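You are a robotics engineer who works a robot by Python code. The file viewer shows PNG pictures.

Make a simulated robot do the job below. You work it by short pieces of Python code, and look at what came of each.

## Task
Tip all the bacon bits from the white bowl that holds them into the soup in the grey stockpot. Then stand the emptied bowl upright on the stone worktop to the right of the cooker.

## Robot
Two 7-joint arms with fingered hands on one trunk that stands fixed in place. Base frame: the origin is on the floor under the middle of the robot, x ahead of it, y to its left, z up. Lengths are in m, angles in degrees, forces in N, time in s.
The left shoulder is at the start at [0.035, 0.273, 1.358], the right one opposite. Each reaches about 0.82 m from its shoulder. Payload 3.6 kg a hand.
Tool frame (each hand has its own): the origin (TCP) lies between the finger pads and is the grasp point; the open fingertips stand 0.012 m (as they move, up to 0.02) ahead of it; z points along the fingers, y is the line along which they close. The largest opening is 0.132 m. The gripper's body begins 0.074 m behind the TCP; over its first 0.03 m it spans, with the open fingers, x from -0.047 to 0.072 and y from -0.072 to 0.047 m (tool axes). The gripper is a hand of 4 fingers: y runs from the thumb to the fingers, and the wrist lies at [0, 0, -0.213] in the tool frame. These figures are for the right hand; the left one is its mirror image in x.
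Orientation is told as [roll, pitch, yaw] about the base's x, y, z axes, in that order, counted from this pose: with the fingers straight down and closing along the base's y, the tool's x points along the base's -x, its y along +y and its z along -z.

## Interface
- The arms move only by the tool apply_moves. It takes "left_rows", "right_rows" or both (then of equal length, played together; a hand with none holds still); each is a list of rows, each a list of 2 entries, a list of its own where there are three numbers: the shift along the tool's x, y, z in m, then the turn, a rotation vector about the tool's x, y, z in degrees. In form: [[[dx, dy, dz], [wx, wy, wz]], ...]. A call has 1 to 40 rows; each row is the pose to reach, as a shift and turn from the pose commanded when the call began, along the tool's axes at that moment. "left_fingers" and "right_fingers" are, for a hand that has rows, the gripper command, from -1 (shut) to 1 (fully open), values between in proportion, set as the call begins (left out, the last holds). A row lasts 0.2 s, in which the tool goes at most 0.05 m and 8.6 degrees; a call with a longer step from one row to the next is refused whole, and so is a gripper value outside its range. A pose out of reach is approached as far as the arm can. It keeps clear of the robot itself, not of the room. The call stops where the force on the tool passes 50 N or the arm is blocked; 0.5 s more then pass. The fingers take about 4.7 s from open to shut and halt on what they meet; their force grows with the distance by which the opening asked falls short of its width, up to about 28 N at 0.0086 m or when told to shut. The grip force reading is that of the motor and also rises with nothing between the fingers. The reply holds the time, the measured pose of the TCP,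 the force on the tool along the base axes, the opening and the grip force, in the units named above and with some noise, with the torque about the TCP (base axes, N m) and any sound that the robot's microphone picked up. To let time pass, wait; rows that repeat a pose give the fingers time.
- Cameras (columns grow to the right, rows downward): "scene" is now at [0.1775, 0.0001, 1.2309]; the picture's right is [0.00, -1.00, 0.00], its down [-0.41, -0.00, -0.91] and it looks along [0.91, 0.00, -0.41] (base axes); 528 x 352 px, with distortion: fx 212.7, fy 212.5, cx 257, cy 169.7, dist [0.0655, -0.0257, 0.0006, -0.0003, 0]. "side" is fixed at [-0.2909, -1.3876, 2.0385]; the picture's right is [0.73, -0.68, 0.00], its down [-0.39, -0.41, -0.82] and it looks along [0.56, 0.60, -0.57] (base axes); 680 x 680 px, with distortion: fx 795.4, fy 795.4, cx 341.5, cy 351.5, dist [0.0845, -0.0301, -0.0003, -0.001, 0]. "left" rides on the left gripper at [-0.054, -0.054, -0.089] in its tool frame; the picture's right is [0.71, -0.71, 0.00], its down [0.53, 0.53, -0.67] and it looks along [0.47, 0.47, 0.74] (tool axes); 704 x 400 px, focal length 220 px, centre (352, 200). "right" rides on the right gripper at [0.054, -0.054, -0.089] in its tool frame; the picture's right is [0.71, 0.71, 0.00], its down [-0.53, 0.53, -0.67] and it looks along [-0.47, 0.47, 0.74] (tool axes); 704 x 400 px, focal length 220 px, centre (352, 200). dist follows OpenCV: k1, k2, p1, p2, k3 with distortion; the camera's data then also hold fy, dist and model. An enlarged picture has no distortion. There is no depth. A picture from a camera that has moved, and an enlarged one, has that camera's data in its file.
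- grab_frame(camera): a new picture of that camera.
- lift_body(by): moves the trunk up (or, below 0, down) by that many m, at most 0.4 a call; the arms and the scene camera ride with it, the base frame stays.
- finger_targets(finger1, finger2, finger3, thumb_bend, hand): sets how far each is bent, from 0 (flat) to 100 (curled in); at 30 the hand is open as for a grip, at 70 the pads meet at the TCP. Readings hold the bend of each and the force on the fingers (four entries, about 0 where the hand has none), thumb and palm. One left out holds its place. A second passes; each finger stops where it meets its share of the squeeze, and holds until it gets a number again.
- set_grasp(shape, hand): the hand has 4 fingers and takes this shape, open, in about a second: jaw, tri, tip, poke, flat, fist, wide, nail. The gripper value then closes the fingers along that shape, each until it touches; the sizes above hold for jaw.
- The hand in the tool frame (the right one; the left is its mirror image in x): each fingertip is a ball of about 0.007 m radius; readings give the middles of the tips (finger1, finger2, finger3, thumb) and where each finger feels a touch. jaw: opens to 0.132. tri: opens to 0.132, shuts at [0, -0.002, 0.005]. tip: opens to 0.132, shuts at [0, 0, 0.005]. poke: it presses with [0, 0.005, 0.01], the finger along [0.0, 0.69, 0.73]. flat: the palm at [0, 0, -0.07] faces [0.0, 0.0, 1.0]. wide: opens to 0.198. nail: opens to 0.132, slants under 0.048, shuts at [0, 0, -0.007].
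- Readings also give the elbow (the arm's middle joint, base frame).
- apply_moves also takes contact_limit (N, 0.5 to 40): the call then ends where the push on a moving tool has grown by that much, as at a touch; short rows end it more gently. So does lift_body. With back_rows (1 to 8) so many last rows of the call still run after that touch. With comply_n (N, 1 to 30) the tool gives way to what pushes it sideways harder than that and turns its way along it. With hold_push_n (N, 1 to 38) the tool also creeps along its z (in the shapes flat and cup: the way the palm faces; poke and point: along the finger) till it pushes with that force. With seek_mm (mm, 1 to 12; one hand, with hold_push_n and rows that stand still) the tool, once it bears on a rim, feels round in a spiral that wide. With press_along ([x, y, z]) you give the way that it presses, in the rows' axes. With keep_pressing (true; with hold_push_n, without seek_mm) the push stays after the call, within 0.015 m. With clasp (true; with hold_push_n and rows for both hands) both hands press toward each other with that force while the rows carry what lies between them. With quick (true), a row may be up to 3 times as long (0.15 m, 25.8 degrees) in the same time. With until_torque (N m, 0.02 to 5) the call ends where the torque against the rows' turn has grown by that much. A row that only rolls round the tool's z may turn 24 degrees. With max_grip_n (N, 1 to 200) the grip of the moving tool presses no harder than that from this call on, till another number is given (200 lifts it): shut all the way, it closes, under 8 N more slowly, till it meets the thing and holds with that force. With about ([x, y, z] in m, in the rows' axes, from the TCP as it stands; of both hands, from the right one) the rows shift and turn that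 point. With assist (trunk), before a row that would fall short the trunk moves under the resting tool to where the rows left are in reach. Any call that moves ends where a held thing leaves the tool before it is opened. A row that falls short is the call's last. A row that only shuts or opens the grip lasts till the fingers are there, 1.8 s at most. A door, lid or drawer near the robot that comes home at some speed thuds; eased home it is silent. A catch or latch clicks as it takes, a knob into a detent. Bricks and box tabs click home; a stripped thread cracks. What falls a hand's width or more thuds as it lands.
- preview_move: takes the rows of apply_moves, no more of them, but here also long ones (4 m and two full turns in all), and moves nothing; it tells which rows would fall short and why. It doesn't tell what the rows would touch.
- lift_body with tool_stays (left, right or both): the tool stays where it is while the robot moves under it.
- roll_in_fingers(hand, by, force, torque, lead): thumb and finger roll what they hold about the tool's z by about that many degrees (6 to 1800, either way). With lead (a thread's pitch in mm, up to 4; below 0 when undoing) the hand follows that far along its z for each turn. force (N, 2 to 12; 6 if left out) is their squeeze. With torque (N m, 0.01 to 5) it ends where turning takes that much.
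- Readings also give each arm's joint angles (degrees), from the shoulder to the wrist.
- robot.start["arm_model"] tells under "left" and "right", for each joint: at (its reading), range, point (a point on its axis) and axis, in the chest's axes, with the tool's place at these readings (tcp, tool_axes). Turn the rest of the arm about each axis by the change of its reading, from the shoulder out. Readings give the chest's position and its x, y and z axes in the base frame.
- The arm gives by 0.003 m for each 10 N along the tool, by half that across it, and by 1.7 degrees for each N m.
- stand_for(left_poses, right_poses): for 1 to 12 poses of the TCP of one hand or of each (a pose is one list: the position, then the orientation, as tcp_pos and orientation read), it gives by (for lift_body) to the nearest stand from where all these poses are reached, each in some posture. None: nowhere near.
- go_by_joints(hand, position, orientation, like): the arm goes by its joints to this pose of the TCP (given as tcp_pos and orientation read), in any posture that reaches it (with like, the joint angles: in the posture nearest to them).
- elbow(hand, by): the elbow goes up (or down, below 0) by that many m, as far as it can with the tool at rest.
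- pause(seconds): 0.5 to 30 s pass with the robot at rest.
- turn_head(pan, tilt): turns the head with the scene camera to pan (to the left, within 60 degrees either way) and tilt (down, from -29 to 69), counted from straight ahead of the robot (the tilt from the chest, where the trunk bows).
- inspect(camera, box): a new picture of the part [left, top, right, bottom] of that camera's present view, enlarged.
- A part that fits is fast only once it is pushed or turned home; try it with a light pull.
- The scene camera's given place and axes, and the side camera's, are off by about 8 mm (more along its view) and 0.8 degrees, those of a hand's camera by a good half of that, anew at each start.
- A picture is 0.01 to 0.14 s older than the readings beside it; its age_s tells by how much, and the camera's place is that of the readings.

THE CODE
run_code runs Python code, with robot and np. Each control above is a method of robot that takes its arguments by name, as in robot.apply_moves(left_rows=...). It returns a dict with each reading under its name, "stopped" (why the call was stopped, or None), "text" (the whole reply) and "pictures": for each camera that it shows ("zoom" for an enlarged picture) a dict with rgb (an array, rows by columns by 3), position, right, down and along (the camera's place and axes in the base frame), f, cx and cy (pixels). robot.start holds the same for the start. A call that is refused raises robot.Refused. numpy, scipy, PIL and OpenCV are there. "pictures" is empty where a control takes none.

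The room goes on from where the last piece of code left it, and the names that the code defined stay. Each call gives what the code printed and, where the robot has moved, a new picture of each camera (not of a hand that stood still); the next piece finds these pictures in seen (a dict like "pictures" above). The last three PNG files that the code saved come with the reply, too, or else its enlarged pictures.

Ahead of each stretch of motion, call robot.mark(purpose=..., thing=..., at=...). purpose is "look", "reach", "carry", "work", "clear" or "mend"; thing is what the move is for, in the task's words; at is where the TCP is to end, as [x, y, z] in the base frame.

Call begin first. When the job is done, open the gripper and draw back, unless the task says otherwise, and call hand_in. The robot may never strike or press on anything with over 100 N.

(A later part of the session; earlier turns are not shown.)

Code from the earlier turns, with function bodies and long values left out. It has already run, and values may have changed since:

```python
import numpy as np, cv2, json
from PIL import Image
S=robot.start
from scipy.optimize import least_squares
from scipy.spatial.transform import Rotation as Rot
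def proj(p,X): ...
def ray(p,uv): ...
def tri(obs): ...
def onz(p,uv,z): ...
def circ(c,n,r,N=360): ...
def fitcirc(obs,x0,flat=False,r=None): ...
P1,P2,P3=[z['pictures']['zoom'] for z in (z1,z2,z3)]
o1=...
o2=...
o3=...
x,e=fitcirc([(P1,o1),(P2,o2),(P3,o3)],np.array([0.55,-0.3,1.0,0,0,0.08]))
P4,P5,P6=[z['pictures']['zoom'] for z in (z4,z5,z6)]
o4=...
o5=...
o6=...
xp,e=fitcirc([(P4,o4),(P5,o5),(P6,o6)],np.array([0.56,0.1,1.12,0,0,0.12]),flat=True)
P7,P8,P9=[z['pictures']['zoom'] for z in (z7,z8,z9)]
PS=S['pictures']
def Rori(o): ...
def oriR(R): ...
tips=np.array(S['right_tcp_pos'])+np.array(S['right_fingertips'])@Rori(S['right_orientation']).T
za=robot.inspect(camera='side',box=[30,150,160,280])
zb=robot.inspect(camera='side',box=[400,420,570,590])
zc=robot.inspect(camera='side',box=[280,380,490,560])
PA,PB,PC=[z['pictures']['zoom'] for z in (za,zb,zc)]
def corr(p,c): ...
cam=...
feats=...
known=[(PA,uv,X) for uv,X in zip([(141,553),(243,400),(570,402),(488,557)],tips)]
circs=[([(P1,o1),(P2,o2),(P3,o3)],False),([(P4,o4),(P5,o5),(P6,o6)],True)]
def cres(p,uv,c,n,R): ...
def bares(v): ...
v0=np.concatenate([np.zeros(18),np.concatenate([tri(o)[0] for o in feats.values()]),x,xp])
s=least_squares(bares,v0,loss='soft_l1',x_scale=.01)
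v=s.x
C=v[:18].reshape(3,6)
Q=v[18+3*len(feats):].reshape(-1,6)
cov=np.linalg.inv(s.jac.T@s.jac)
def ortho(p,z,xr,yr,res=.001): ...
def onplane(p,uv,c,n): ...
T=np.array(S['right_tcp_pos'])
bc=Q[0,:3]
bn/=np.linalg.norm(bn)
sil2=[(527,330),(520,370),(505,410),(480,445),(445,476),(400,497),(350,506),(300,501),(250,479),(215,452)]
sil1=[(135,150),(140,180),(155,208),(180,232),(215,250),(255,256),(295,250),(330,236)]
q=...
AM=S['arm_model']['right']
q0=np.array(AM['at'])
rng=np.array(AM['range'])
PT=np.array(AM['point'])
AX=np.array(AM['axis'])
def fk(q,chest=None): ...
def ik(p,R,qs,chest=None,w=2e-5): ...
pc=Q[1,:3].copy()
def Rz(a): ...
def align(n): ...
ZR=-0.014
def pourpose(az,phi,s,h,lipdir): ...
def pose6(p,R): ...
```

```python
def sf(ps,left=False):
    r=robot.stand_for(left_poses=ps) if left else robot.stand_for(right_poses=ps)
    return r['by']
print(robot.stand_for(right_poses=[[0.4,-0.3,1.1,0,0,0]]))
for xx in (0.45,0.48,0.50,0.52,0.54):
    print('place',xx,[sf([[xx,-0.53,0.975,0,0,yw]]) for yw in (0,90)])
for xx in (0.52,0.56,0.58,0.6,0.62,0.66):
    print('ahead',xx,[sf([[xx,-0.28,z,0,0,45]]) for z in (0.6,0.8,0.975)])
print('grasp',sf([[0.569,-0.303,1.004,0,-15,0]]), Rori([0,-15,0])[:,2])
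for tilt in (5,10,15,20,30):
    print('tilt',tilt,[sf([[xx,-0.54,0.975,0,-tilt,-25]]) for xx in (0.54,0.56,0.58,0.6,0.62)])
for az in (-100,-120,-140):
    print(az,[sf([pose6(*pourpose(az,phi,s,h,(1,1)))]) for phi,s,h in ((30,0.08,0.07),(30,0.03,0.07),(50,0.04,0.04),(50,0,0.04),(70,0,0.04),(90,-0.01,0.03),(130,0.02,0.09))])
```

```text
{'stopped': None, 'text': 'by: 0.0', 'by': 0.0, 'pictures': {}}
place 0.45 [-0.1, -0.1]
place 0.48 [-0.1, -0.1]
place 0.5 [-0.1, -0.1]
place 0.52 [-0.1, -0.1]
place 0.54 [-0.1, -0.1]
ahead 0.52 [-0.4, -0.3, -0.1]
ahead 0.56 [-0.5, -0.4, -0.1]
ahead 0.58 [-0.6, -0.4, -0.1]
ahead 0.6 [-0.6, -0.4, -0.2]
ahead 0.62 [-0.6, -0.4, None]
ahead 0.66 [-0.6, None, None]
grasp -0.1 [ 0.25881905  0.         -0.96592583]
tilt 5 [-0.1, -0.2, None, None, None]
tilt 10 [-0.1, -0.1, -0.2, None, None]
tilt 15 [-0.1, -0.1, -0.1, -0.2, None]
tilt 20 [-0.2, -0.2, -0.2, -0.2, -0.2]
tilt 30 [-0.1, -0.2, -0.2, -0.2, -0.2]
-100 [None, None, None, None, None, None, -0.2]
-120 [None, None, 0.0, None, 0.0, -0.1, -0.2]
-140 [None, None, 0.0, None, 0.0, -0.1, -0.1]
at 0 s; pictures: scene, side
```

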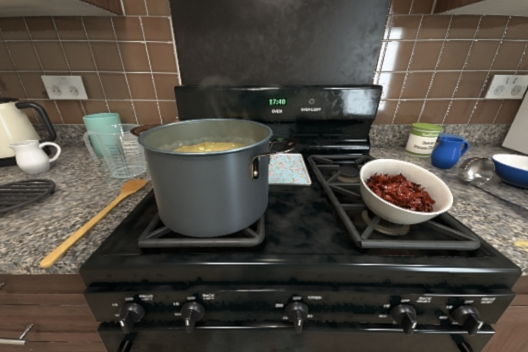

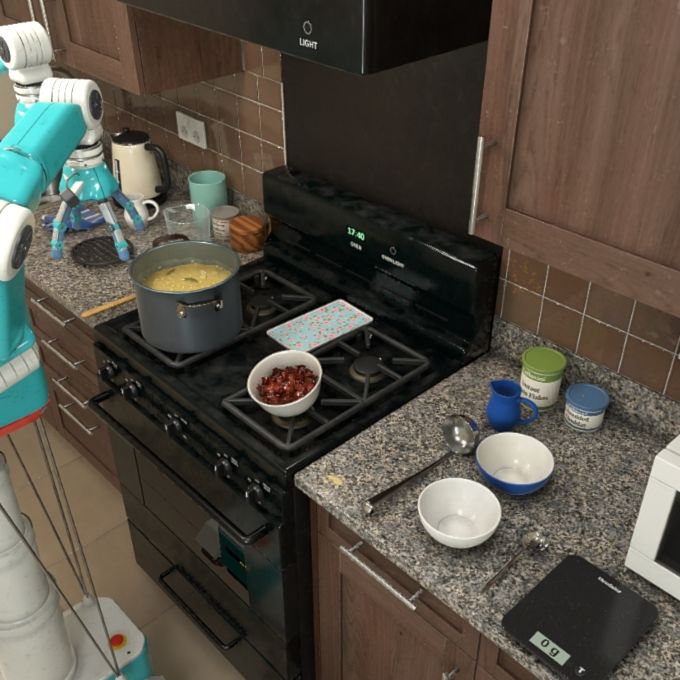

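```python
def chest(dz): return (np.array(S['chest position'])+[0,0,dz],np.array(S['chest axes']).T)
rs=np.random.RandomState(0)
def ikall(p,R,ch,n=12):
    out=[]
    for i in range(n):
        q,e=ik(p,R,rs.uniform(rng[:,0],rng[:,1]),ch,w=1e-6);out.append((round(e,4),q.round().tolist(),fk(q,ch)[2][3].round(2).tolist()))
    return sorted(out)
print('grasp');[print(o) for o in ikall(np.array([0.569,-0.303,1.004]),Rori([0,-15,0]),chest(-0.1))[:6]]
print('place');[print(o) for o in ikall(np.array([0.55,-0.54,0.975]),Rori([0,0,0]),chest(-0.13))[:3]]
for a in ((30,0.08,0.07),(50,0.04,0.04),(50,0.0,0.04),(90,-0.01,0.03),(130,0.02,0.09)):
    print(a,pourpose(-120,*a,(1,1))[0].round(3));[print(o) for o in ikall(*pourpose(-120,*a,(1,1)),chest(-0.05))[:4]]
```

```text
grasp
(np.float64(0.0), [46.0, 18.0, 2.0, 85.0, 18.0, -115.0, -79.0], [0.28, -0.34, 1.05])
(np.float64(0.0), [52.0, -4.0, 29.0, 86.0, 162.0, 115.0, 74.0], [0.28, -0.24, 1.05])
(np.float64(0.0), [55.0, 47.0, -37.0, 86.0, 59.0, -94.0, -53.0], [0.28, -0.45, 1.14])
(np.float64(0.0), [56.0, 49.0, -40.0, 86.0, 62.0, -92.0, -52.0], [0.28, -0.46, 1.15])
(np.float64(0.0), [58.0, 50.0, -44.0, 86.0, -116.0, 90.0, 129.0], [0.28, -0.46, 1.16])
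(np.float64(0.0), [73.0, -21.0, 71.0, 87.0, -53.0, -98.0, -130.0], [0.29, -0.14, 1.13])
place
(np.float64(0.0), [56.0, 40.0, 12.0, 45.0, 19.0, -111.0, -109.0], [0.29, -0.44, 1.11])
(np.float64(0.0), [56.0, 47.0, -8.0, 45.0, 41.0, -107.0, -102.0], [0.28, -0.46, 1.13])
(np.float64(0.0), [80.0, 20.0, 94.0, 46.0, 106.0, 94.0, 40.0], [0.34, -0.34, 1.17])
(30, 0.08, 0.07) [0.598 0.095 1.215]
(np.float64(0.0), [90.0, -12.0, 14.0, 38.0, -164.0, 93.0, 19.0], [0.31, -0.13, 1.28])
(np.float64(0.0), [97.0, -21.0, 49.0, 38.0, 164.0, 94.0, 7.0], [0.29, -0.09, 1.29])
(np.float64(0.0), [112.0, 12.0, -98.0, 39.0, -49.0, 60.0, 28.0], [0.33, -0.19, 1.39])
(np.float64(0.0), [118.0, 10.0, -118.0, 39.0, -24.0, 55.0, 21.0], [0.31, -0.17, 1.41])
(50, 0.04, 0.04) [0.611 0.117 1.21 ]
(np.float64(0.0), [76.0, -19.0, 18.0, 57.0, -164.0, 83.0, 14.0], [0.3, -0.12, 1.2])
(np.float64(0.0), [77.0, 3.0, -24.0, 57.0, 53.0, -70.0, -147.0], [0.34, -0.2, 1.23])
(np.float64(0.0), [88.0, 16.0, -57.0, 58.0, 82.0, -52.0, -139.0], [0.35, -0.25, 1.29])
(np.float64(0.0), [108.0, 21.0, -98.0, 58.0, 129.0, -30.0, -148.0], [0.34, -0.24, 1.39])
(50, 0.0, 0.04) [0.631 0.152 1.21 ]
(np.float64(0.0), [87.0, -17.0, 23.0, 37.0, -164.0, 72.0, 12.0], [0.3, -0.11, 1.26])
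(np.float64(0.0), [90.0, 2.0, -40.0, 37.0, 72.0, -57.0, -151.0], [0.34, -0.18, 1.28])
(np.float64(0.0), [91.0, 4.0, -47.0, 37.0, -101.0, 54.0, 30.0], [0.34, -0.18, 1.29])
(np.float64(0.0), [107.0, 9.0, -99.0, 38.0, -40.0, 36.0, 21.0], [0.33, -0.18, 1.36])
(90, -0.01, 0.03) [0.612 0.119 1.227]
(np.float64(0.0), [54.0, -5.0, -13.0, 72.0, 60.0, -39.0, -172.0], [0.28, -0.21, 1.11])
(np.float64(0.0), [55.0, -1.0, -19.0, 72.0, -117.0, 35.0, 12.0], [0.29, -0.22, 1.11])
(np.float64(0.0), [65.0, 16.0, -46.0, 73.0, -107.0, 15.0, 30.0], [0.33, -0.29, 1.17])
(np.float64(0.0), [75.0, 23.0, -65.0, 73.0, 31.0, -2.0, -89.0], [0.34, -0.31, 1.23])
(130, 0.02, 0.09) [0.569 0.045 1.278]
(np.float64(0.0), [41.0, -23.0, 12.0, 75.0, -77.0, 49.0, -52.0], [0.21, -0.14, 1.07])
(np.float64(0.0), [42.0, -0.0, -19.0, 75.0, -27.0, 29.0, -77.0], [0.25, -0.24, 1.06])
(np.float64(0.0), [50.0, 14.0, -41.0, 76.0, 28.0, 29.0, -114.0], [0.29, -0.3, 1.1])
(np.float64(0.0), [54.0, 19.0, -49.0, 76.0, 44.0, 33.0, -124.0], [0.3, -0.32, 1.12])
at 0 s; pictures: none, as the robot has not moved
```

```python
from scipy.spatial.transform import Slerp
def torows(p0,R0,poses):
    return [[(R0.T@(p-p0)).tolist(),np.degrees(Rot.from_matrix(R0.T@R).as_rotvec()).tolist()] for p,R in poses]
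p0=np.array(S['right_tcp_pos']);R0=Rori(S['right_orientation'])
Rg=align(bn)@Rori([0,0,90]);pg=bc+bn*ZR
def plan_pour():
    return [(-135,20,0.13,0.10),(-130,35,0.08,0.07),(-125,50,0.035,0.045),(-118,70,0.0,0.035),(-110,90,-0.015,0.035),(-105,110,-0.005,0.06),(-105,130,0.02,0.10)]
path=[(pg+bn*.09,Rg),(pg,Rg),(pg+[0,0,.05],Rg),(np.array([0.55,-0.2,1.22]),Rg)]+[pourpose(*a,(1,1)) for a in plan_pour()]
path+=[pourpose(-115,80,0.05,0.09,(1,1)),(np.array([0.55,-0.15,1.25]),pourpose(-130,35,0,0,(1,1))[1]),(np.array([0.53,-0.48,1.1]),Rori([0,0,80])),(np.array([0.545,-0.54,0.975]),Rori([0,0,80]))]
for dz in (-0.1,-0.13):
    print(robot.preview_move(right_rows=torows(p0,R0,[(p-[0,0,dz],R) for p,R in path]))['text'])
q=np.array([58,50,-44,86,-116,90,40.])
for p,R in path:
    q,e=ik(p,R,q,chest(-0.1));pts=fk(q,chest(-0.1))[2];print(p.round(3),round(e,4),q.round(),pts[3].round(2),pts[5].round(2))
```

```text
right hand would fall short: row 1, 2, 3, 4, 5, 6, 7, 8, 9, 10, 11, 12, 13, 14, 15 (row 1: joint 1, 2 at its end (1 is at the shoulder); short by 0.083 m and 19.0 degrees; another posture of the arm reaches the last pose; with assist the robot looks for a place from which the rows are in reach)
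right fingertips at the last pose, as now bent (base frame): [[0.532, -0.61, 1.072], [0.474, -0.527, 1.072], [0.557, -0.468, 1.072], [0.617, -0.552, 1.072]]
right hand would fall short: row 1, 2, 3, 4, 5, 6, 7, 8, 9, 10, 11, 12, 13, 14, 15 (row 1: joint 1, 2 at its end (1 is at the shoulder); short by 0.077 m and 18.0 degrees; another posture of the arm reaches the last pose; with assist the robot looks for a place from which the rows are in reach)
right fingertips at the last pose, as now bent (base frame): [[0.532, -0.61, 1.102], [0.474, -0.527, 1.102], [0.557, -0.468, 1.102], [0.617, -0.552, 1.102]]
[ 0.546 -0.303  1.091] 0.0 [  64.   55.  -40.   92. -109.   99.   42.] [ 0.28 -0.48  1.2 ] [ 0.49 -0.3   1.3 ]
[ 0.569 -0.303  1.004] 0.0 [  58.   51.  -44.   86. -116.   90.   39.] [ 0.28 -0.46  1.16] [ 0.51 -0.3   1.21]
[ 0.569 -0.303  1.054] 0.0 [  63.   52.  -42.   86. -112.   95.   39.] [ 0.28 -0.46  1.18] [ 0.51 -0.3   1.26]
[ 0.55 -0.2   1.22] 0.0 [  85.   42.  -41.   80. -106.  112.   49.] [ 0.33 -0.39  1.28] [ 0.49 -0.2   1.43]
[0.564 0.063 1.231] 0.0 [ 103.    8.  -43.   41. -108.   96.   52.] [ 0.33 -0.18  1.32] [0.51 0.01 1.43]
[0.596 0.093 1.222] 0.0 [  96.    9.  -41.   49. -112.   80.   49.] [ 0.34 -0.2   1.28] [ 0.52 -0.    1.4 ]
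[0.615 0.12  1.215] 0.0 [  89.   10.  -39.   55. -114.   65.   45.] [ 0.35 -0.22  1.24] [ 0.52 -0.01  1.35]
[0.619 0.134 1.223] 0.0 [  77.   10.  -34.   63. -112.   47.   33.] [ 0.34 -0.24  1.18] [ 0.52 -0.04  1.3 ]
[0.61  0.125 1.232] 0.0 [ 66.   5. -21.  64. -95.  40.   2.] [ 0.32 -0.23  1.12] [ 0.54 -0.07  1.23]
[0.597 0.089 1.257] 0.0 [ 58.  -3.  -5.  64. -77.  46. -26.] [ 0.3  -0.21  1.08] [ 0.55 -0.1   1.18]
[0.584 0.039 1.288] 0.0 [ 54. -10.   8.  65. -64.  53. -42.] [ 0.28 -0.19  1.06] [ 0.54 -0.12  1.15]
[0.59  0.078 1.284] 0.0 [  66.   -0.   -3.   79. -125.   66.   22.] [ 0.32 -0.22  1.12] [ 0.5  -0.11  1.32]
[ 0.55 -0.15  1.25] 0.0 [  72.   25.   -5.   88. -122.  115.   42.] [ 0.34 -0.34  1.18] [ 0.47 -0.24  1.42]
[ 0.53 -0.48  1.1 ] 0.0 [  61.   58.  -24.   65. -114.  115.   19.] [ 0.26 -0.49  1.2 ] [ 0.53 -0.48  1.31]
[ 0.545 -0.54   0.975] 0.0 [  55.   54.  -28.   47. -119.   97.    4.] [ 0.26 -0.49  1.16] [ 0.55 -0.54  1.19]
at 0 s; pictures: scene, side
```

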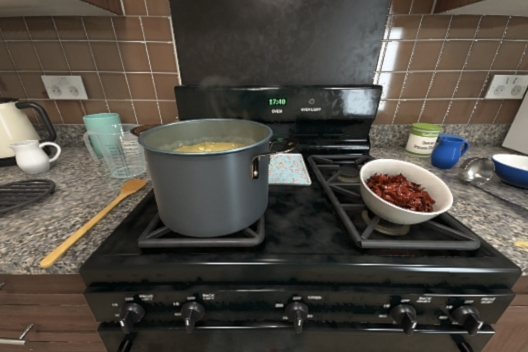

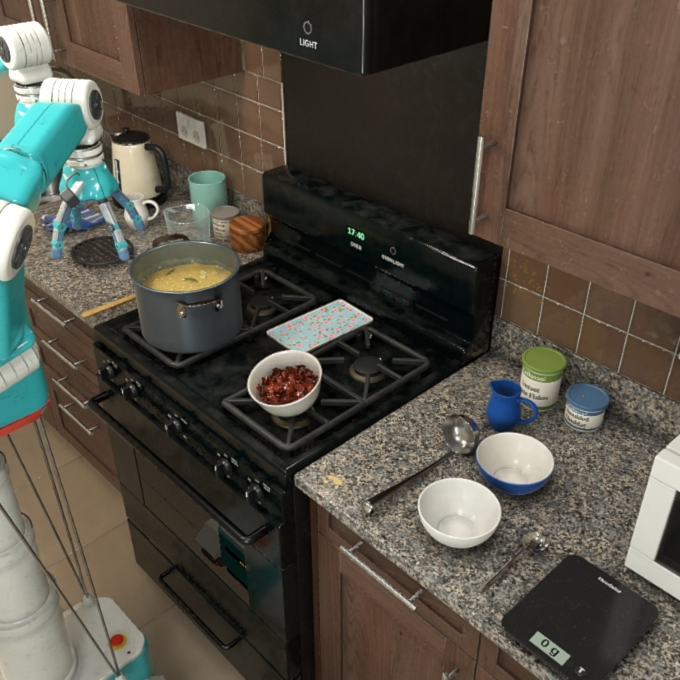

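```python
qg=np.array([68,58,-47,92,-103,94,44.])
qg,e=ik(pg+bn*.09,Rg,qg,chest(-0.1));print(qg.round(),e)
for t in np.linspace(0,1,9):
    p,R,pts=fk(q0+(qg-q0)*t,chest(-0.1));print(p.round(3),R[:,2].round(2),pts[3].round(2),pts[5].round(2))
```

```text
[  68.   59.  -48.   93. -104.   94.   44.] 1.9811612214774099e-07
[ 0.228 -0.27   1.354] [ 0.  0. -1.] [ 0.01 -0.44  1.5 ] [ 0.23 -0.27  1.57]
[ 0.26  -0.337  1.358] [ 0.13  0.09 -0.99] [ 0.   -0.49  1.46] [ 0.23 -0.36  1.57]
[ 0.293 -0.397  1.341] [ 0.22  0.16 -0.96] [ 0.01 -0.53  1.41] [ 0.25 -0.43  1.55]
[ 0.331 -0.44   1.305] [ 0.27  0.2  -0.94] [ 0.04 -0.56  1.37] [ 0.27 -0.48  1.51]
[ 0.375 -0.459  1.257] [ 0.27  0.22 -0.94] [ 0.07 -0.58  1.32] [ 0.32 -0.51  1.46]
[ 0.422 -0.452  1.206] [ 0.25  0.22 -0.94] [ 0.12 -0.58  1.28] [ 0.37 -0.5   1.41]
[ 0.469 -0.42   1.157] [ 0.23  0.18 -0.96] [ 0.17 -0.56  1.25] [ 0.42 -0.46  1.36]
[ 0.511 -0.368  1.118] [ 0.22  0.11 -0.97] [ 0.23 -0.53  1.23] [ 0.46 -0.39  1.32]
[ 0.546 -0.303  1.091] [ 0.26  0.   -0.97] [ 0.28 -0.48  1.22] [ 0.49 -0.3   1.3 ]
at 0 s; pictures: none, as the robot has not moved
```

```python
def show(r):
    for k in ('stopped','time_s','right_tcp_pos','right_orientation','right_ft_force','right_ft_torque','right_grip_width','right_finger_force','right_bend','right_finger forces','right_fingertips','right_joint angles','right_elbow','chest position'):
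        print(k,r.get(k))
    for k in r:
        if k not in S and k!='pictures': print('*',k,r[k])
pre=pg+bn*.09
robot.mark(purpose='reach',thing='white bowl with the bacon bits',at=pg.round(3).tolist())
r=robot.lift_body(by=-0.1);print(r['stopped'],r['chest position'],r['chest axes'])
r=robot.set_grasp(shape='wide',hand='right')
r=robot.go_by_joints(hand='right',position=pre.tolist(),orientation=oriR(Rg).tolist(),like=qg.tolist());show(r)
```

```text
None [0.0025, 0.0009, 1.2253] [[0.9999, -0.0002, -0.01], [0.0002, 1.0, 0.0], [0.01, 0.0, 0.9999]]
stopped None
time_s 6.8
right_tcp_pos [0.5459, -0.3033, 1.0909]
right_orientation [-15.0, -0.3, 89.8]
right_ft_force [1.1, -0.2, 0.2]
right_ft_torque [-0.02, 0.0, 0.02]
right_grip_width 0.1956
right_finger_force 0.2
right_bend [0.0, 0.0, 0.0, 2.0]
right_finger forces [0.1, 0.0, 0.0, 0.0, 0.0, 0.0]
right_fingertips [[0.104, -0.0003, -0.0179], [0.0007, 0.1036, -0.018], [-0.1036, 0.0005, -0.0178], [-0.0004, -0.1049, -0.0191]]
right_joint angles [68.4, 59.4, -47.2, 93.7, -103.9, 94.7, 44.7]
right_elbow [0.2718, -0.4836, 1.2231]
chest position [0.0038, 0.0005, 1.2238]
at 7 s; pictures: scene, right, left, side
```

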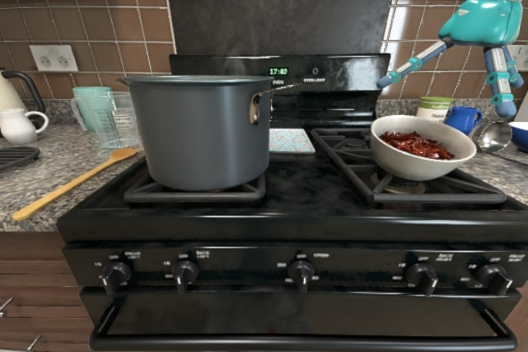

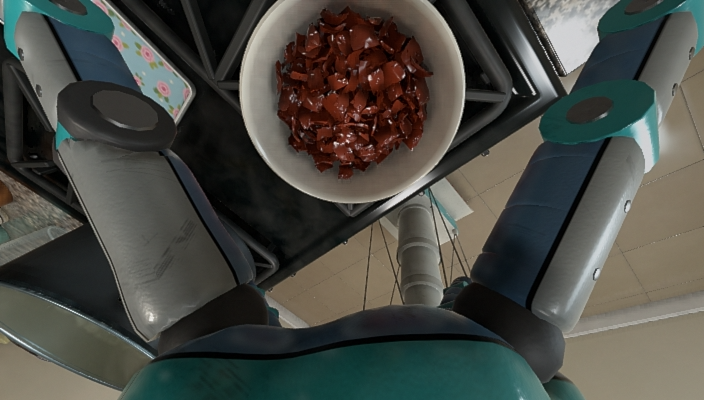

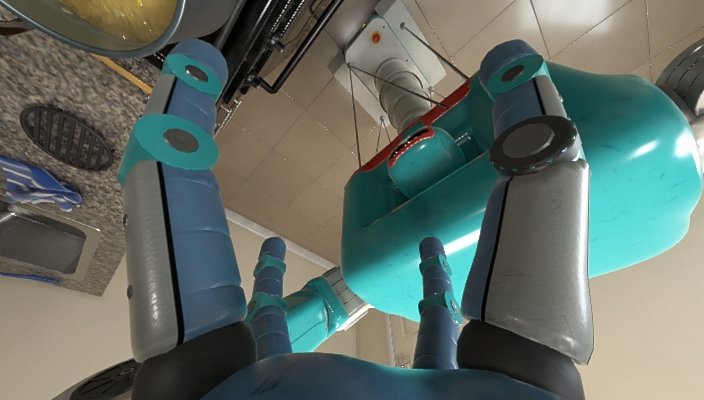

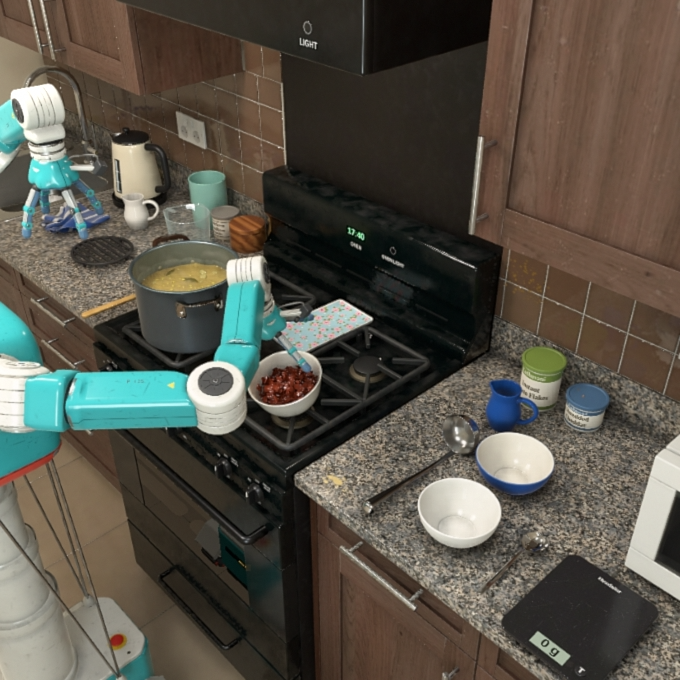

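```python
r1=r
H1=robot.grab_frame(camera='right')['pictures']['right']
Z1=robot.inspect(camera='scene',box=[355,40,528,200])['pictures']['zoom']
Z2=robot.inspect(camera='side',box=[230,290,360,420])['pictures']['zoom']
def tipsof(r):return np.array(r['right_tcp_pos'])+np.array(r['right_fingertips'])@Rori(r['right_orientation']).T
t1=tipsof(r1)
def over(p,c,name,pts=None,circles=(),sc=1):
    q=corr(p,c);im=cv2.resize(p['rgb'],None,fx=sc,fy=sc,interpolation=cv2.INTER_CUBIC)
    for cc in circles:
        for u in proj(q,circ(*cc,90)):cv2.circle(im,tuple(int(a) for a in np.round((u+.5)*sc-.5)),1,(0,255,0),-1)
    if pts is not None:
        print(name,proj(q,pts).round(1).tolist())
        for u in proj(q,pts):cv2.circle(im,tuple(int(a) for a in np.round((u+.5)*sc-.5)),3,(255,0,0),-1)
    Image.fromarray(im).save(name)
over(H1,C[2],'a.png',None,[(bc,bn,.0816)],2);over(Z1,C[0],'b.png',t1,[(bc,bn,.0816)],2);over(Z2,C[1],'c.png',t1,[(bc,bn,.0816)])
```

```text
b.png [[481.8, 98.1], [460.5, 161.3], [193.2, 96.7], [259.7, 55.1]]
c.png [[401.8, 413.0], [30.3, 458.0], [66.4, 194.8], [417.5, 144.6]]
at 7 s; pictures: a.png, b.png, c.png
```

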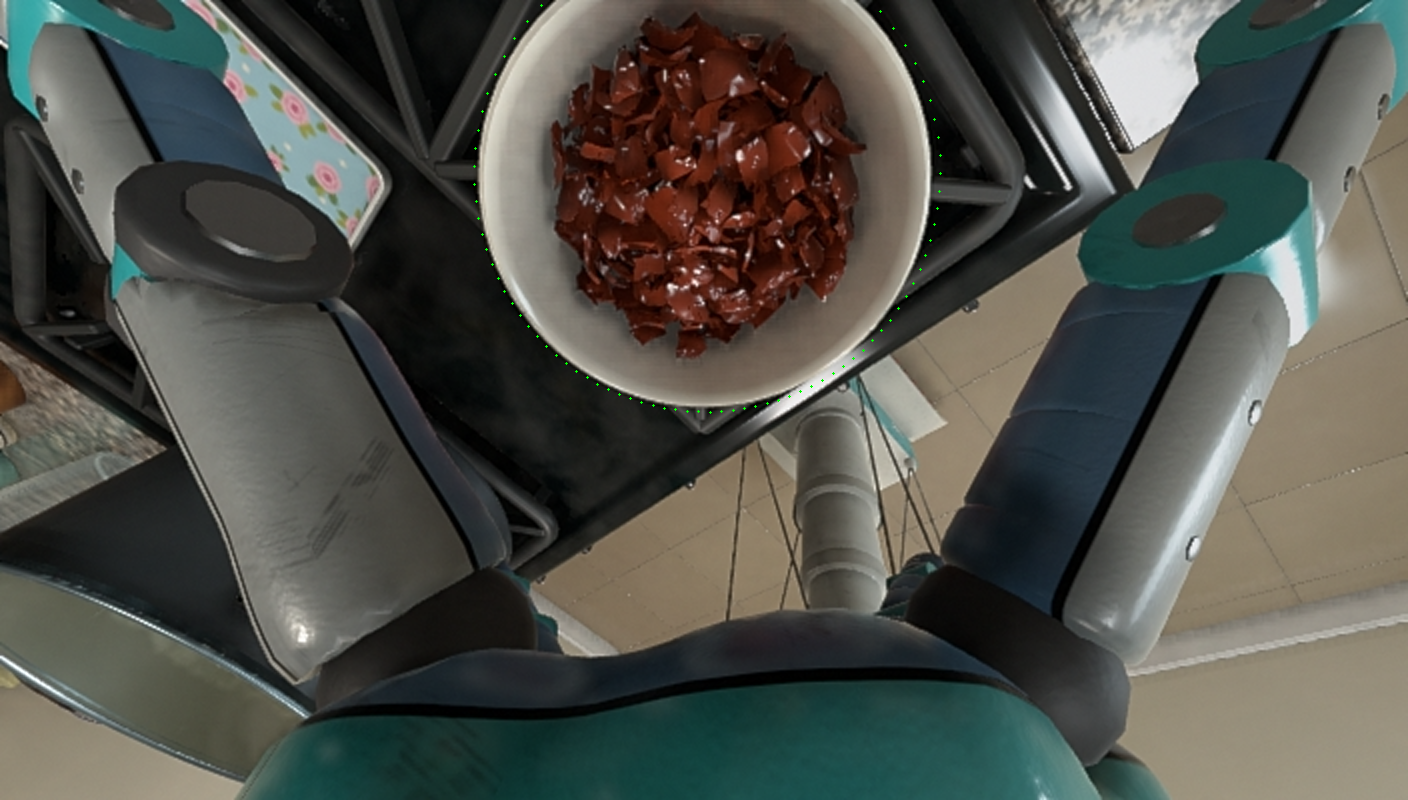

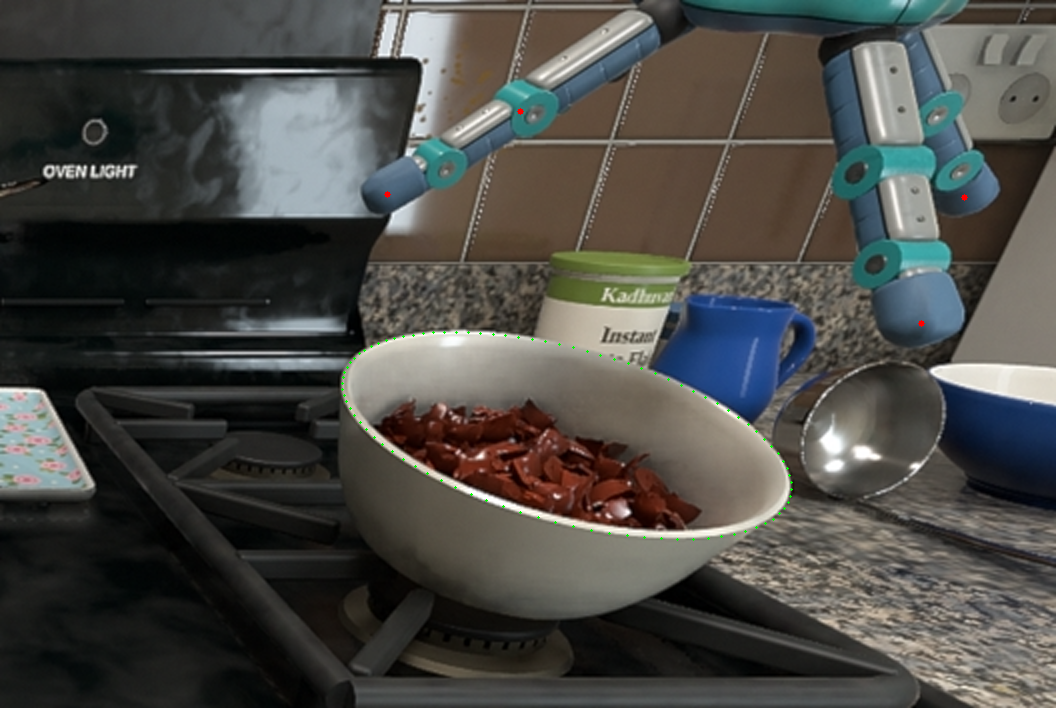

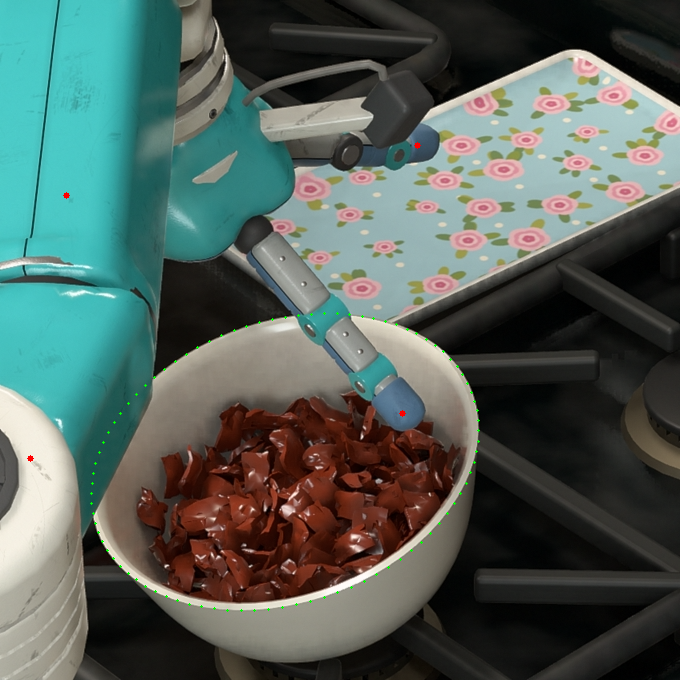

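```python
cam.update({id(H1):2,id(Z1):0,id(Z2):1})
h=lambda L:[((a+.5)/2-.5,(b+.5)/2-.5) for a,b in L]
oh=h([(543,0),(508,55),(486,115),(478,175),(487,245),(520,315),(575,369),(640,399),(705,408),(770,399),(830,372),(885,318),(920,250),(932,180),(924,110),(900,50),(866,0)])
oz1=h([(341,385),(350,358),(385,339),(450,330),(530,337),(620,359),(700,392),(760,436),(790,483),(775,518),(730,536),(660,539),(560,523),(470,494),(400,455),(355,415)])
circs[0]=(circs[0][0][:3]+[(H1,oh),(Z1,oz1)],False)
known=known[:4]+[(Z1,h([(385,193)])[0],t1[2]),(Z1,h([(920,319)])[0],t1[1]),(Z1,h([(968,192)])[0],t1[0]),(Z2,(404,411),t1[0]),(Z2,(420,143),t1[3])]
known+=[(PS['right'],uv,X) for uv,X in zip([(503,57),(431,239),(276,240),(209,57)],tips)]
feats['gr']=feats['gr'][:3]+[(H1,h([(1012,188)])[0])]
feats['trayr']=feats['trayr'][:2]+[(H1,h([(390,183)])[0])]
s=least_squares(bares,v,loss='soft_l1',x_scale=.01)
v=s.x;C=v[:18].reshape(3,6);print(np.round(C[:,:3]*1000,1),np.round(np.degrees(C[:,3:]),2),np.sqrt(np.mean(s.fun**2)))
for k,X in zip(feats,v[18:18+3*len(feats)].reshape(-1,3)):print(k,X.round(4))
Q=v[18+3*len(feats):].reshape(-1,6);print(Q.round(4).tolist())
cov=np.linalg.inv(s.jac.T@s.jac);print(np.sqrt(np.diag(cov))[-12:].round(4))
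bc=Q[0,:3].copy();bn=np.array([Q[0,3],Q[0,4],1]);bn/=np.linalg.norm(bn);pc=Q[1,:3].copy()
p1=np.array(r1['right_tcp_pos']);R1=Rori(r1['right_orientation']);print('in tool',R1.T@(bc-p1),R1.T@bn)
print(robot.preview_move(right_rows=torows(p1,R1,path[1:]))['text'])
# finger3 links
q=corr(Z1,C[0]);print(((onplane(q,h([(533,114),(447,170)]),p1+R1[:,1]*.009,R1[:,1])-p1)@R1).round(4),((onplane(q,h([(385,193),(665,12)]),p1,R1[:,1])-p1)@R1).round(4))
Z3=robot.inspect(camera='scene',box=[370,20,460,100])['pictures']['zoom']
```

```text
[[  2.5   1.9 -11.7]
 [ -1.3  -4.3   4.3]
 [ -1.8   3.5  10.4]] [[-0.93 -0.29 -0.01]
 [-0.28  0.18  0.26]
 [ 0.18  0.11  0.11]] 0.8808391701393516
gl [ 0.4753 -0.1924  0.9334]
gr [ 0.4833 -0.406   0.9338]
rivet [0.5138 0.0024 1.0622]
trayl [ 0.729  -0.0326  0.9286]
trayr [ 0.7222 -0.1573  0.9266]
stain [ 0.5028 -0.5278  0.9141]
corner [ 0.448  -0.4649  0.9139]
lid [ 1.0116 -0.6523  1.0273]
spout [ 0.8808 -0.6116  1.015 ]
[[0.5645, -0.3018, 1.0174, -0.2727, -0.0081, 0.0814], [0.5985, 0.0984, 1.1173, 0.0003, -0.002, 0.1307]]
[0.0006 0.0006 0.0007 0.0057 0.0052 0.0003 0.0014 0.0013 0.0013 0.0018
 0.0025 0.0005]
in tool [-0.0011709   0.0010719   0.07584945] [ 0.00372388  0.00436209 -0.99998355]
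every row is in reach
right fingertips at the last pose, as now bent (base frame): [[0.528, -0.643, 0.994], [0.444, -0.523, 0.994], [0.564, -0.438, 0.994], [0.65, -0.558, 0.995]]
[[-0.0693  0.009  -0.0462]
 [-0.0905  0.009  -0.028 ]] [[-0.1041  0.     -0.0171]
 [-0.0354 -0.     -0.0747]]
at 7 s; pictures: scene, side, 118_zoom.png
```

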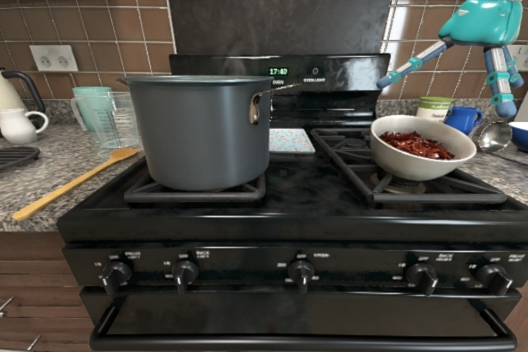

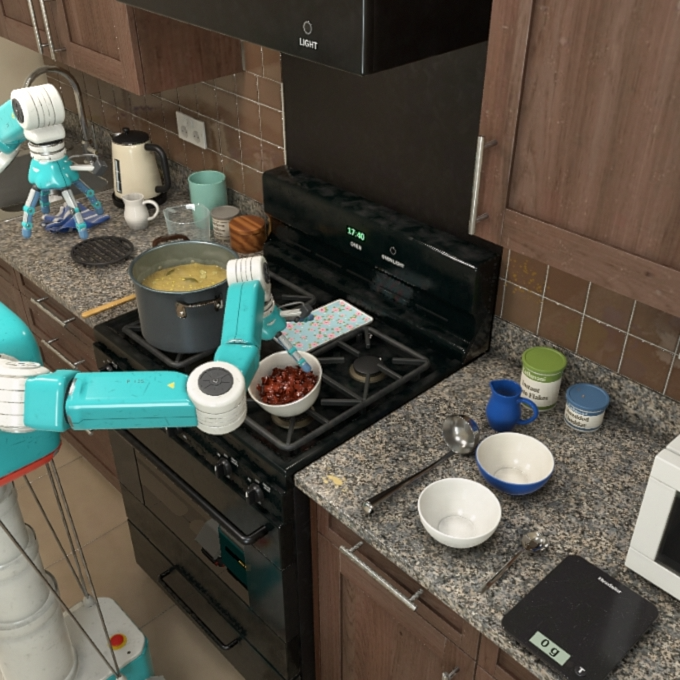

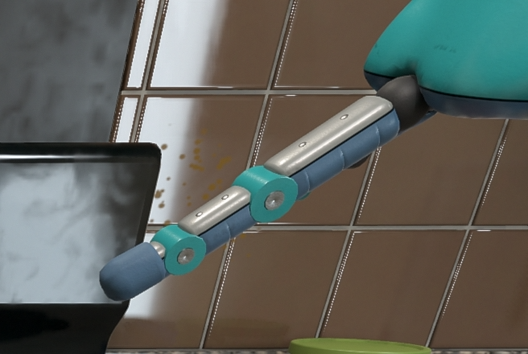

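```python
cmd=[pre.copy(),Rg.copy()]
def lin(a,b,n,ease=True):
    sl=Slerp([0,1],Rot.from_matrix([a[1],b[1]]));t=np.arange(1,n+1)/n
    if ease:t=t*t*(3-2*t)
    return [(a[0]+(b[0]-a[0])*u,sl(min(u,1)).as_matrix()) for u in t]
def go(poses,**kw):
    global cmd
    r=robot.apply_moves(right_rows=torows(cmd[0],cmd[1],poses),**kw)
    cmd=[np.array(r['right_tcp_pos']),Rori(r['right_orientation'])] if r['stopped'] else [poses[-1][0].copy(),poses[-1][1].copy()]
    return r
ZR=-0.010
Rg=align(bn)@Rori([0,0,90]);pg=bc+bn*ZR
robot.mark(purpose='reach',thing='white bowl with the bacon bits',at=pg.round(3).tolist())
r=go(lin(cmd,(pg,Rg),7));show(r)
if not r['stopped'] and max(r['right_finger forces'])<1:
    r=go([tuple(cmd)]*3,right_fingers=-1);print(r['text'])
```

```text
stopped None
time_s 8.7
right_tcp_pos [0.5665, -0.3006, 1.0079]
right_orientation [-15.1, -0.2, 89.9]
right_ft_force [-0.2, 0.0, 0.4]
right_ft_torque [0.01, 0.01, 0.0]
right_grip_width 0.1957
right_finger_force 0.1
right_bend [0.0, 0.0, 0.0, 2.0]
right_finger forces [0.1, 0.0, 0.1, 0.0, 0.0, 0.0]
right_fingertips [[0.104, -0.0003, -0.0179], [0.0007, 0.1036, -0.018], [-0.1036, 0.0005, -0.0178], [-0.0004, -0.1049, -0.0191]]
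right_joint angles [62.5, 54.7, -51.4, 88.4, -110.5, 85.8, 42.4]
right_elbow [0.2778, -0.4739, 1.1822]
chest position [0.0039, 0.0005, 1.2238]
* right joints allow a turn about the tool's z of [150.0, -210.0]
time_s: 11.1
left_tcp_pos: [0.2898, -0.0052, 1.3723]
left_orientation: [0.0, 0.1, 0.0]
left_ft_force: [0.4, 0.5, -0.4]
left_mean force: [-0.12, 0.14, -0.05]
left_ft_torque: [-0.01, 0.01, -0.03]
left_grip_width: 0.1318
left_finger_force: 0.0
left_shape: jaw
left_bend: [30.0, 30.0, 30.0, 30.0]
left_finger forces: [0.0, 0.0, 0.1, 0.1, 0.0, 0.0]
left_fingertips: [[-0.0729, -0.0003, 0.0051], [-0.0001, 0.0727, 0.0049], [0.073, -0.001, 0.005], [-0.0005, -0.0732, 0.005]]
left_joint angles: [125.7, 28.1, -53.8, 79.1, -54.5, 114.7, 3.9]
left_elbow: [0.2823, 0.2506, 1.4497]
right_tcp_pos: [0.5662, -0.3011, 1.0098]
right_orientation: [-15.2, -0.1, 89.9]
right_ft_force: [-2.3, -0.2, 3.6]
right_mean force: [-0.62, -0.2, 1.32]
right_ft_torque: [-0.07, 0.01, 0.0]
right_grip_width: 0.1573
right_finger_force: 28.1
right_shape: wide
right_bend: [17.0, 20.0, 18.0, 12.0]
right_finger forces: [26.3, 27.2, 26.3, 0.0, 29.6, 0.0]
right_fingertips: [[0.0868, 0.0004, -0.0043], [0.0008, 0.084, -0.0017], [-0.0853, 0.0001, -0.003], [-0.0001, -0.0854, -0.0034]]
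right_touch: [[0.0819, -0.0009, -0.0092], [0.0004, 0.0789, -0.008], [-0.0818, -0.0011, -0.0088], [-0.0006, -0.0817, -0.0094]]
right_joint angles: [62.7, 54.8, -51.3, 88.6, -110.5, 86.1, 42.6]
right_elbow: [0.2799, -0.4756, 1.186]
right joints allow a turn about the tool's z of: [150.0, -210.0]
trunk travel left (down, up): [-0.502, 0.174]
chest position: [0.0025, 0.0011, 1.2236]
chest axes: [[0.9999, -0.0001, -0.0101], [0.0001, 1.0, -0.0001], [0.0101, 0.0001, 0.9999]]
head pan, tilt: [0.1, 24.2]
at 11 s; pictures: scene, right, side
```

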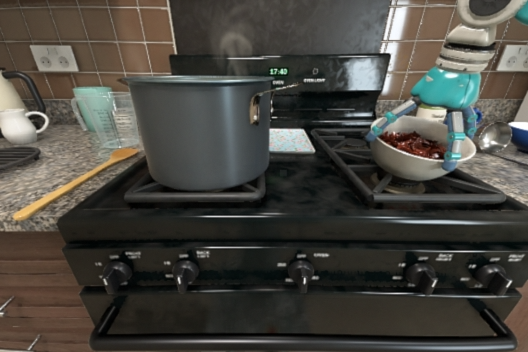

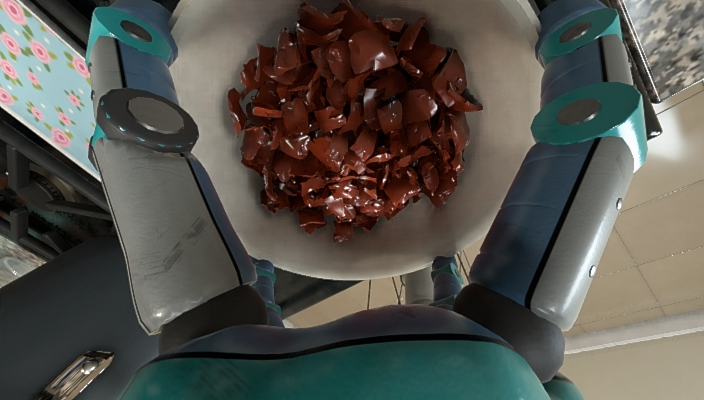

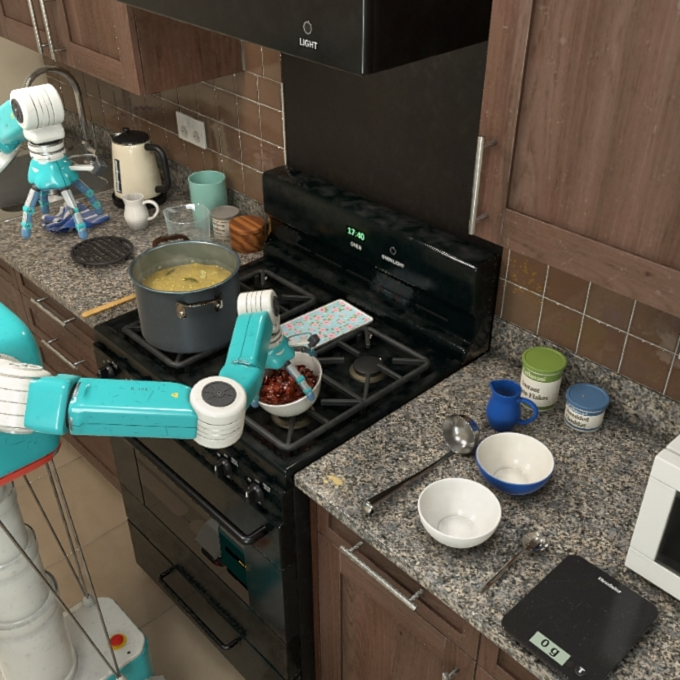

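```python
def brief(r):
    for k in ('stopped','time_s','right_tcp_pos','right_orientation','right_ft_force','right_mean force','right_ft_torque','right_grip_width','right_finger forces','right_fingertips','right_touch','right_joint angles','right_elbow','chest position'):
        if k in r:print(k,r.get(k))
    for k in r:
        if 'sound' in k or 'hear' in k: print('*',k,r[k])
robot.mark(purpose='carry',thing='white bowl with the bacon bits',at=[0.596,0.093,1.222])
r=go(lin(cmd,(pg+bn*0.02,Rg),4));brief(r)
```

```text
stopped None
time_s 12.4
right_tcp_pos [0.562, -0.3019, 1.0273]
right_orientation [-15.0, -0.3, 89.7]
right_ft_force [0.6, 0.4, -4.6]
right_ft_torque [-0.05, 0.02, 0.0]
right_grip_width 0.1547
right_finger forces [25.5, 27.2, 26.1, 0.0, 29.5, 0.1]
right_fingertips [[0.0868, 0.0004, -0.0043], [0.0008, 0.084, -0.0017], [-0.0853, 0.0001, -0.003], [-0.0001, -0.0854, -0.0034]]
right_touch [[0.0819, -0.0003, -0.008], [0.0002, 0.079, -0.0082], [-0.0813, -0.0013, -0.0073], [-0.0002, -0.0819, -0.0084]]
right_joint angles [63.8, 55.9, -50.4, 90.0, -109.0, 88.0, 43.2]
right_elbow [0.28, -0.4771, 1.1928]
chest position [0.0038, -0.0007, 1.2234]
at 12 s; pictures: scene, right, side
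```

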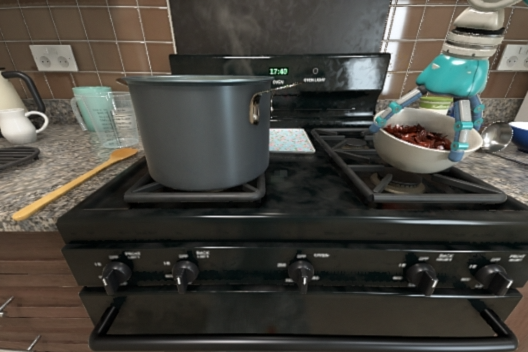

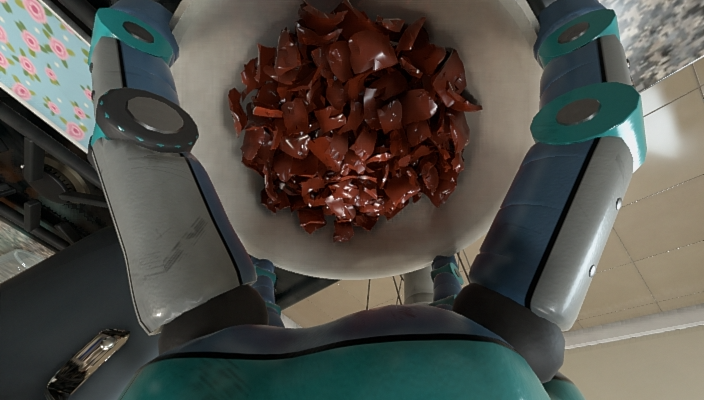

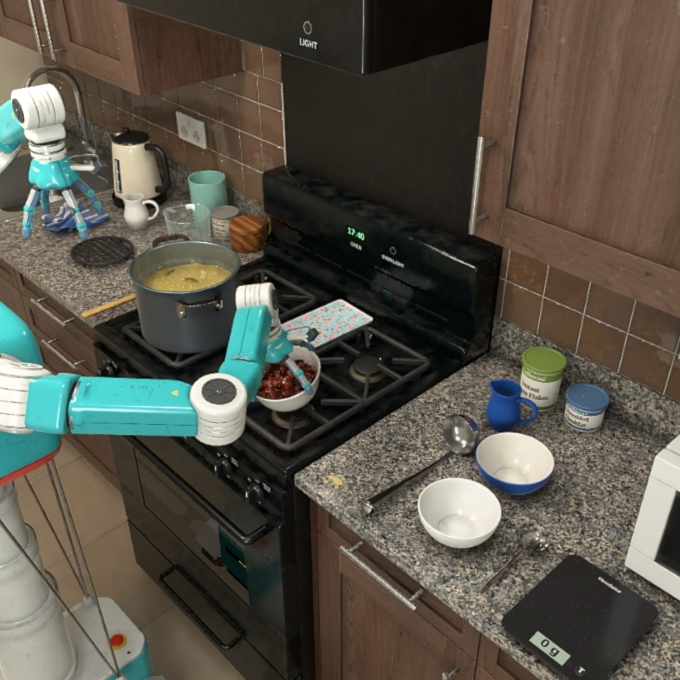

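```python
import glob
fs=sorted(glob.glob('*right*.png'));print(fs[-5:])
def shift(a,b,box):
    l,t,rr,bb=box;g=lambda im:cv2.cvtColor(im[t:bb,l:rr],cv2.COLOR_RGB2GRAY).astype(np.float32)
    W=np.eye(2,3,dtype=np.float32);cc,W=cv2.findTransformECC(g(a),g(b),W,cv2.MOTION_TRANSLATION);return round(cc,3),W[:,2].round(2)
Href=seen['right']['rgb'].copy()
for f in fs[-4:]:
    try:print(f,shift(np.array(Image.open(f).convert('RGB')),Href,(250,10,460,230)))
    except Exception as e:print(f,'no match')
from scipy.interpolate import PchipInterpolator
from scipy.spatial.transform import RotationSpline
# point models in the tool frame
tt=np.linspace(0,2*np.pi,48,endpoint=False);ring=lambda r_,z_:np.stack([r_*np.cos(tt),r_*np.sin(tt),np.full(48,z_)],1)
BOWL=np.vstack([ring(r_,ZR+h_) for h_,r_ in ((0,.082),(.01,.081),(.02,.078),(.03,.075),(.04,.071),(.05,.066),(.06,.06),(.07,.051),(.08,.042),(.08,.02))])
HAND=np.vstack([ring(.055,z_) for z_ in np.arange(-.125,-.069,.01)]+[ring(.042,z_) for z_ in np.arange(-.17,-.12,.01)]+[ring(np.sqrt(.065**2-d*d),-.213+d) for d in np.arange(-.06,.061,.01)]
  +[np.array([[a*r_,b*r_,z_] for r_,z_ in ((.06,-.065),(.075,-.048),(.09,-.025),(.097,-.003))]) for a,b in((1,0),(-1,0),(0,1),(0,-1))]+[np.array([.06,-.06,-.095])+ring(.022,z_) for z_ in (-.015,.015)])
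def potdist(X):
    rr=np.linalg.norm(X[:,:2]-pc[:2],axis=1);d=np.hypot(np.maximum(np.abs(rr-.127)-.004,0),np.maximum(X[:,2]-pc[2],0))
    ang=np.degrees(np.arctan2(X[:,1]-pc[1],X[:,0]-pc[0]));da=np.radians(np.maximum(np.abs(ang+112)-25,0))*.15
    dh=np.sqrt(np.maximum(np.abs(rr-.155)-.025,0)**2+np.maximum(np.abs(X[:,2]-1.09)-.02,0)**2+da**2)
    return min(d.min(),dh.min())
print('handle',tri([(corr(P5,C[1]),(425,376)),(corr(P6,C[2]),(247,112))]))
def tilt(R):return np.degrees(np.arccos(-R[2,2]))
def check(poses,step=1):
    prev=cmd
    for i,(p,R) in enumerate(poses):
        lip=p+R@np.array([.0566,.0566,ZR])
        if i%step==0 or i==len(poses)-1:print(i,p.round(3),'tilt %.0f'%tilt(R),'lip',(lip-pc).round(3),'bowl %.3f hand %.3f'%(potdist(p+BOWL@R.T),potdist(p+HAND@R.T)),'step %.3f %.1f'%(np.linalg.norm(p-prev[0]),np.degrees(Rot.from_matrix(prev[1].T@R).magnitude())))
        prev=(p,R)
PL=np.array([(-135,20,0.11,0.095),(-131,32,0.075,0.07),(-125,50,0.03,0.045),(-118,70,0.0,0.03),(-112,90,-0.015,0.028),(-107,110,-0.01,0.04),(-105,120,0.0,0.06),(-105,130,0.02,0.085),(-105,140,0.035,0.11)])
PI=PchipInterpolator(PL[:,1],PL)
pp=lambda phi:pourpose(*PI(phi),(1,1))
check([pp(a) for a in range(20,141,10)])
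```

```text
[]
handle (array([ 0.53068153, -0.07026733,  1.11303086]), [np.float64(0.0031), np.float64(0.0031)])
0 [0.576 0.076 1.23 ] tilt 20 lip [-0.078 -0.078  0.095] bowl 0.068 hand 0.092 step 0.429 13.7
1 [0.594 0.094 1.222] tilt 30 lip [-0.054 -0.06   0.074] bowl 0.079 hand 0.078 step 0.026 10.5
2 [0.607 0.11  1.218] tilt 40 lip [-0.033 -0.042  0.057] bowl 0.069 hand 0.074 step 0.021 10.5
3 [0.615 0.122 1.217] tilt 50 lip [-0.017 -0.025  0.045] bowl 0.059 hand 0.072 step 0.015 10.5
4 [0.617 0.129 1.217] tilt 60 lip [-0.007 -0.011  0.035] bowl 0.053 hand 0.069 step 0.007 10.6
5 [0.616 0.131 1.219] tilt 70 lip [-0.   -0.    0.03] bowl 0.052 hand 0.066 step 0.003 10.6
6 [0.613 0.129 1.223] tilt 80 lip [0.004 0.009 0.029] bowl 0.059 hand 0.065 step 0.005 10.5
7 [0.608 0.122 1.225] tilt 90 lip [0.006 0.014 0.028] bowl 0.068 hand 0.051 step 0.009 10.4
8 [0.602 0.107 1.229] tilt 100 lip [0.005 0.013 0.032] bowl 0.082 hand 0.020 step 0.016 10.3
9 [0.596 0.091 1.236] tilt 110 lip [0.003 0.01  0.04 ] bowl 0.089 hand 0.000 step 0.019 10.3
10 [0.59  0.068 1.252] tilt 120 lip [0.   0.   0.06] bowl 0.102 hand 0.000 step 0.028 10.2
11 [0.582 0.037 1.27 ] tilt 130 lip [-0.005 -0.019  0.085] bowl 0.116 hand 0.000 step 0.037 10.0
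12 [0.575 0.012 1.286] tilt 140 lip [-0.009 -0.034  0.11 ] bowl 0.132 hand 0.000 step 0.031 10.0
at 12 s; pictures: none, as the robot has not moved
```

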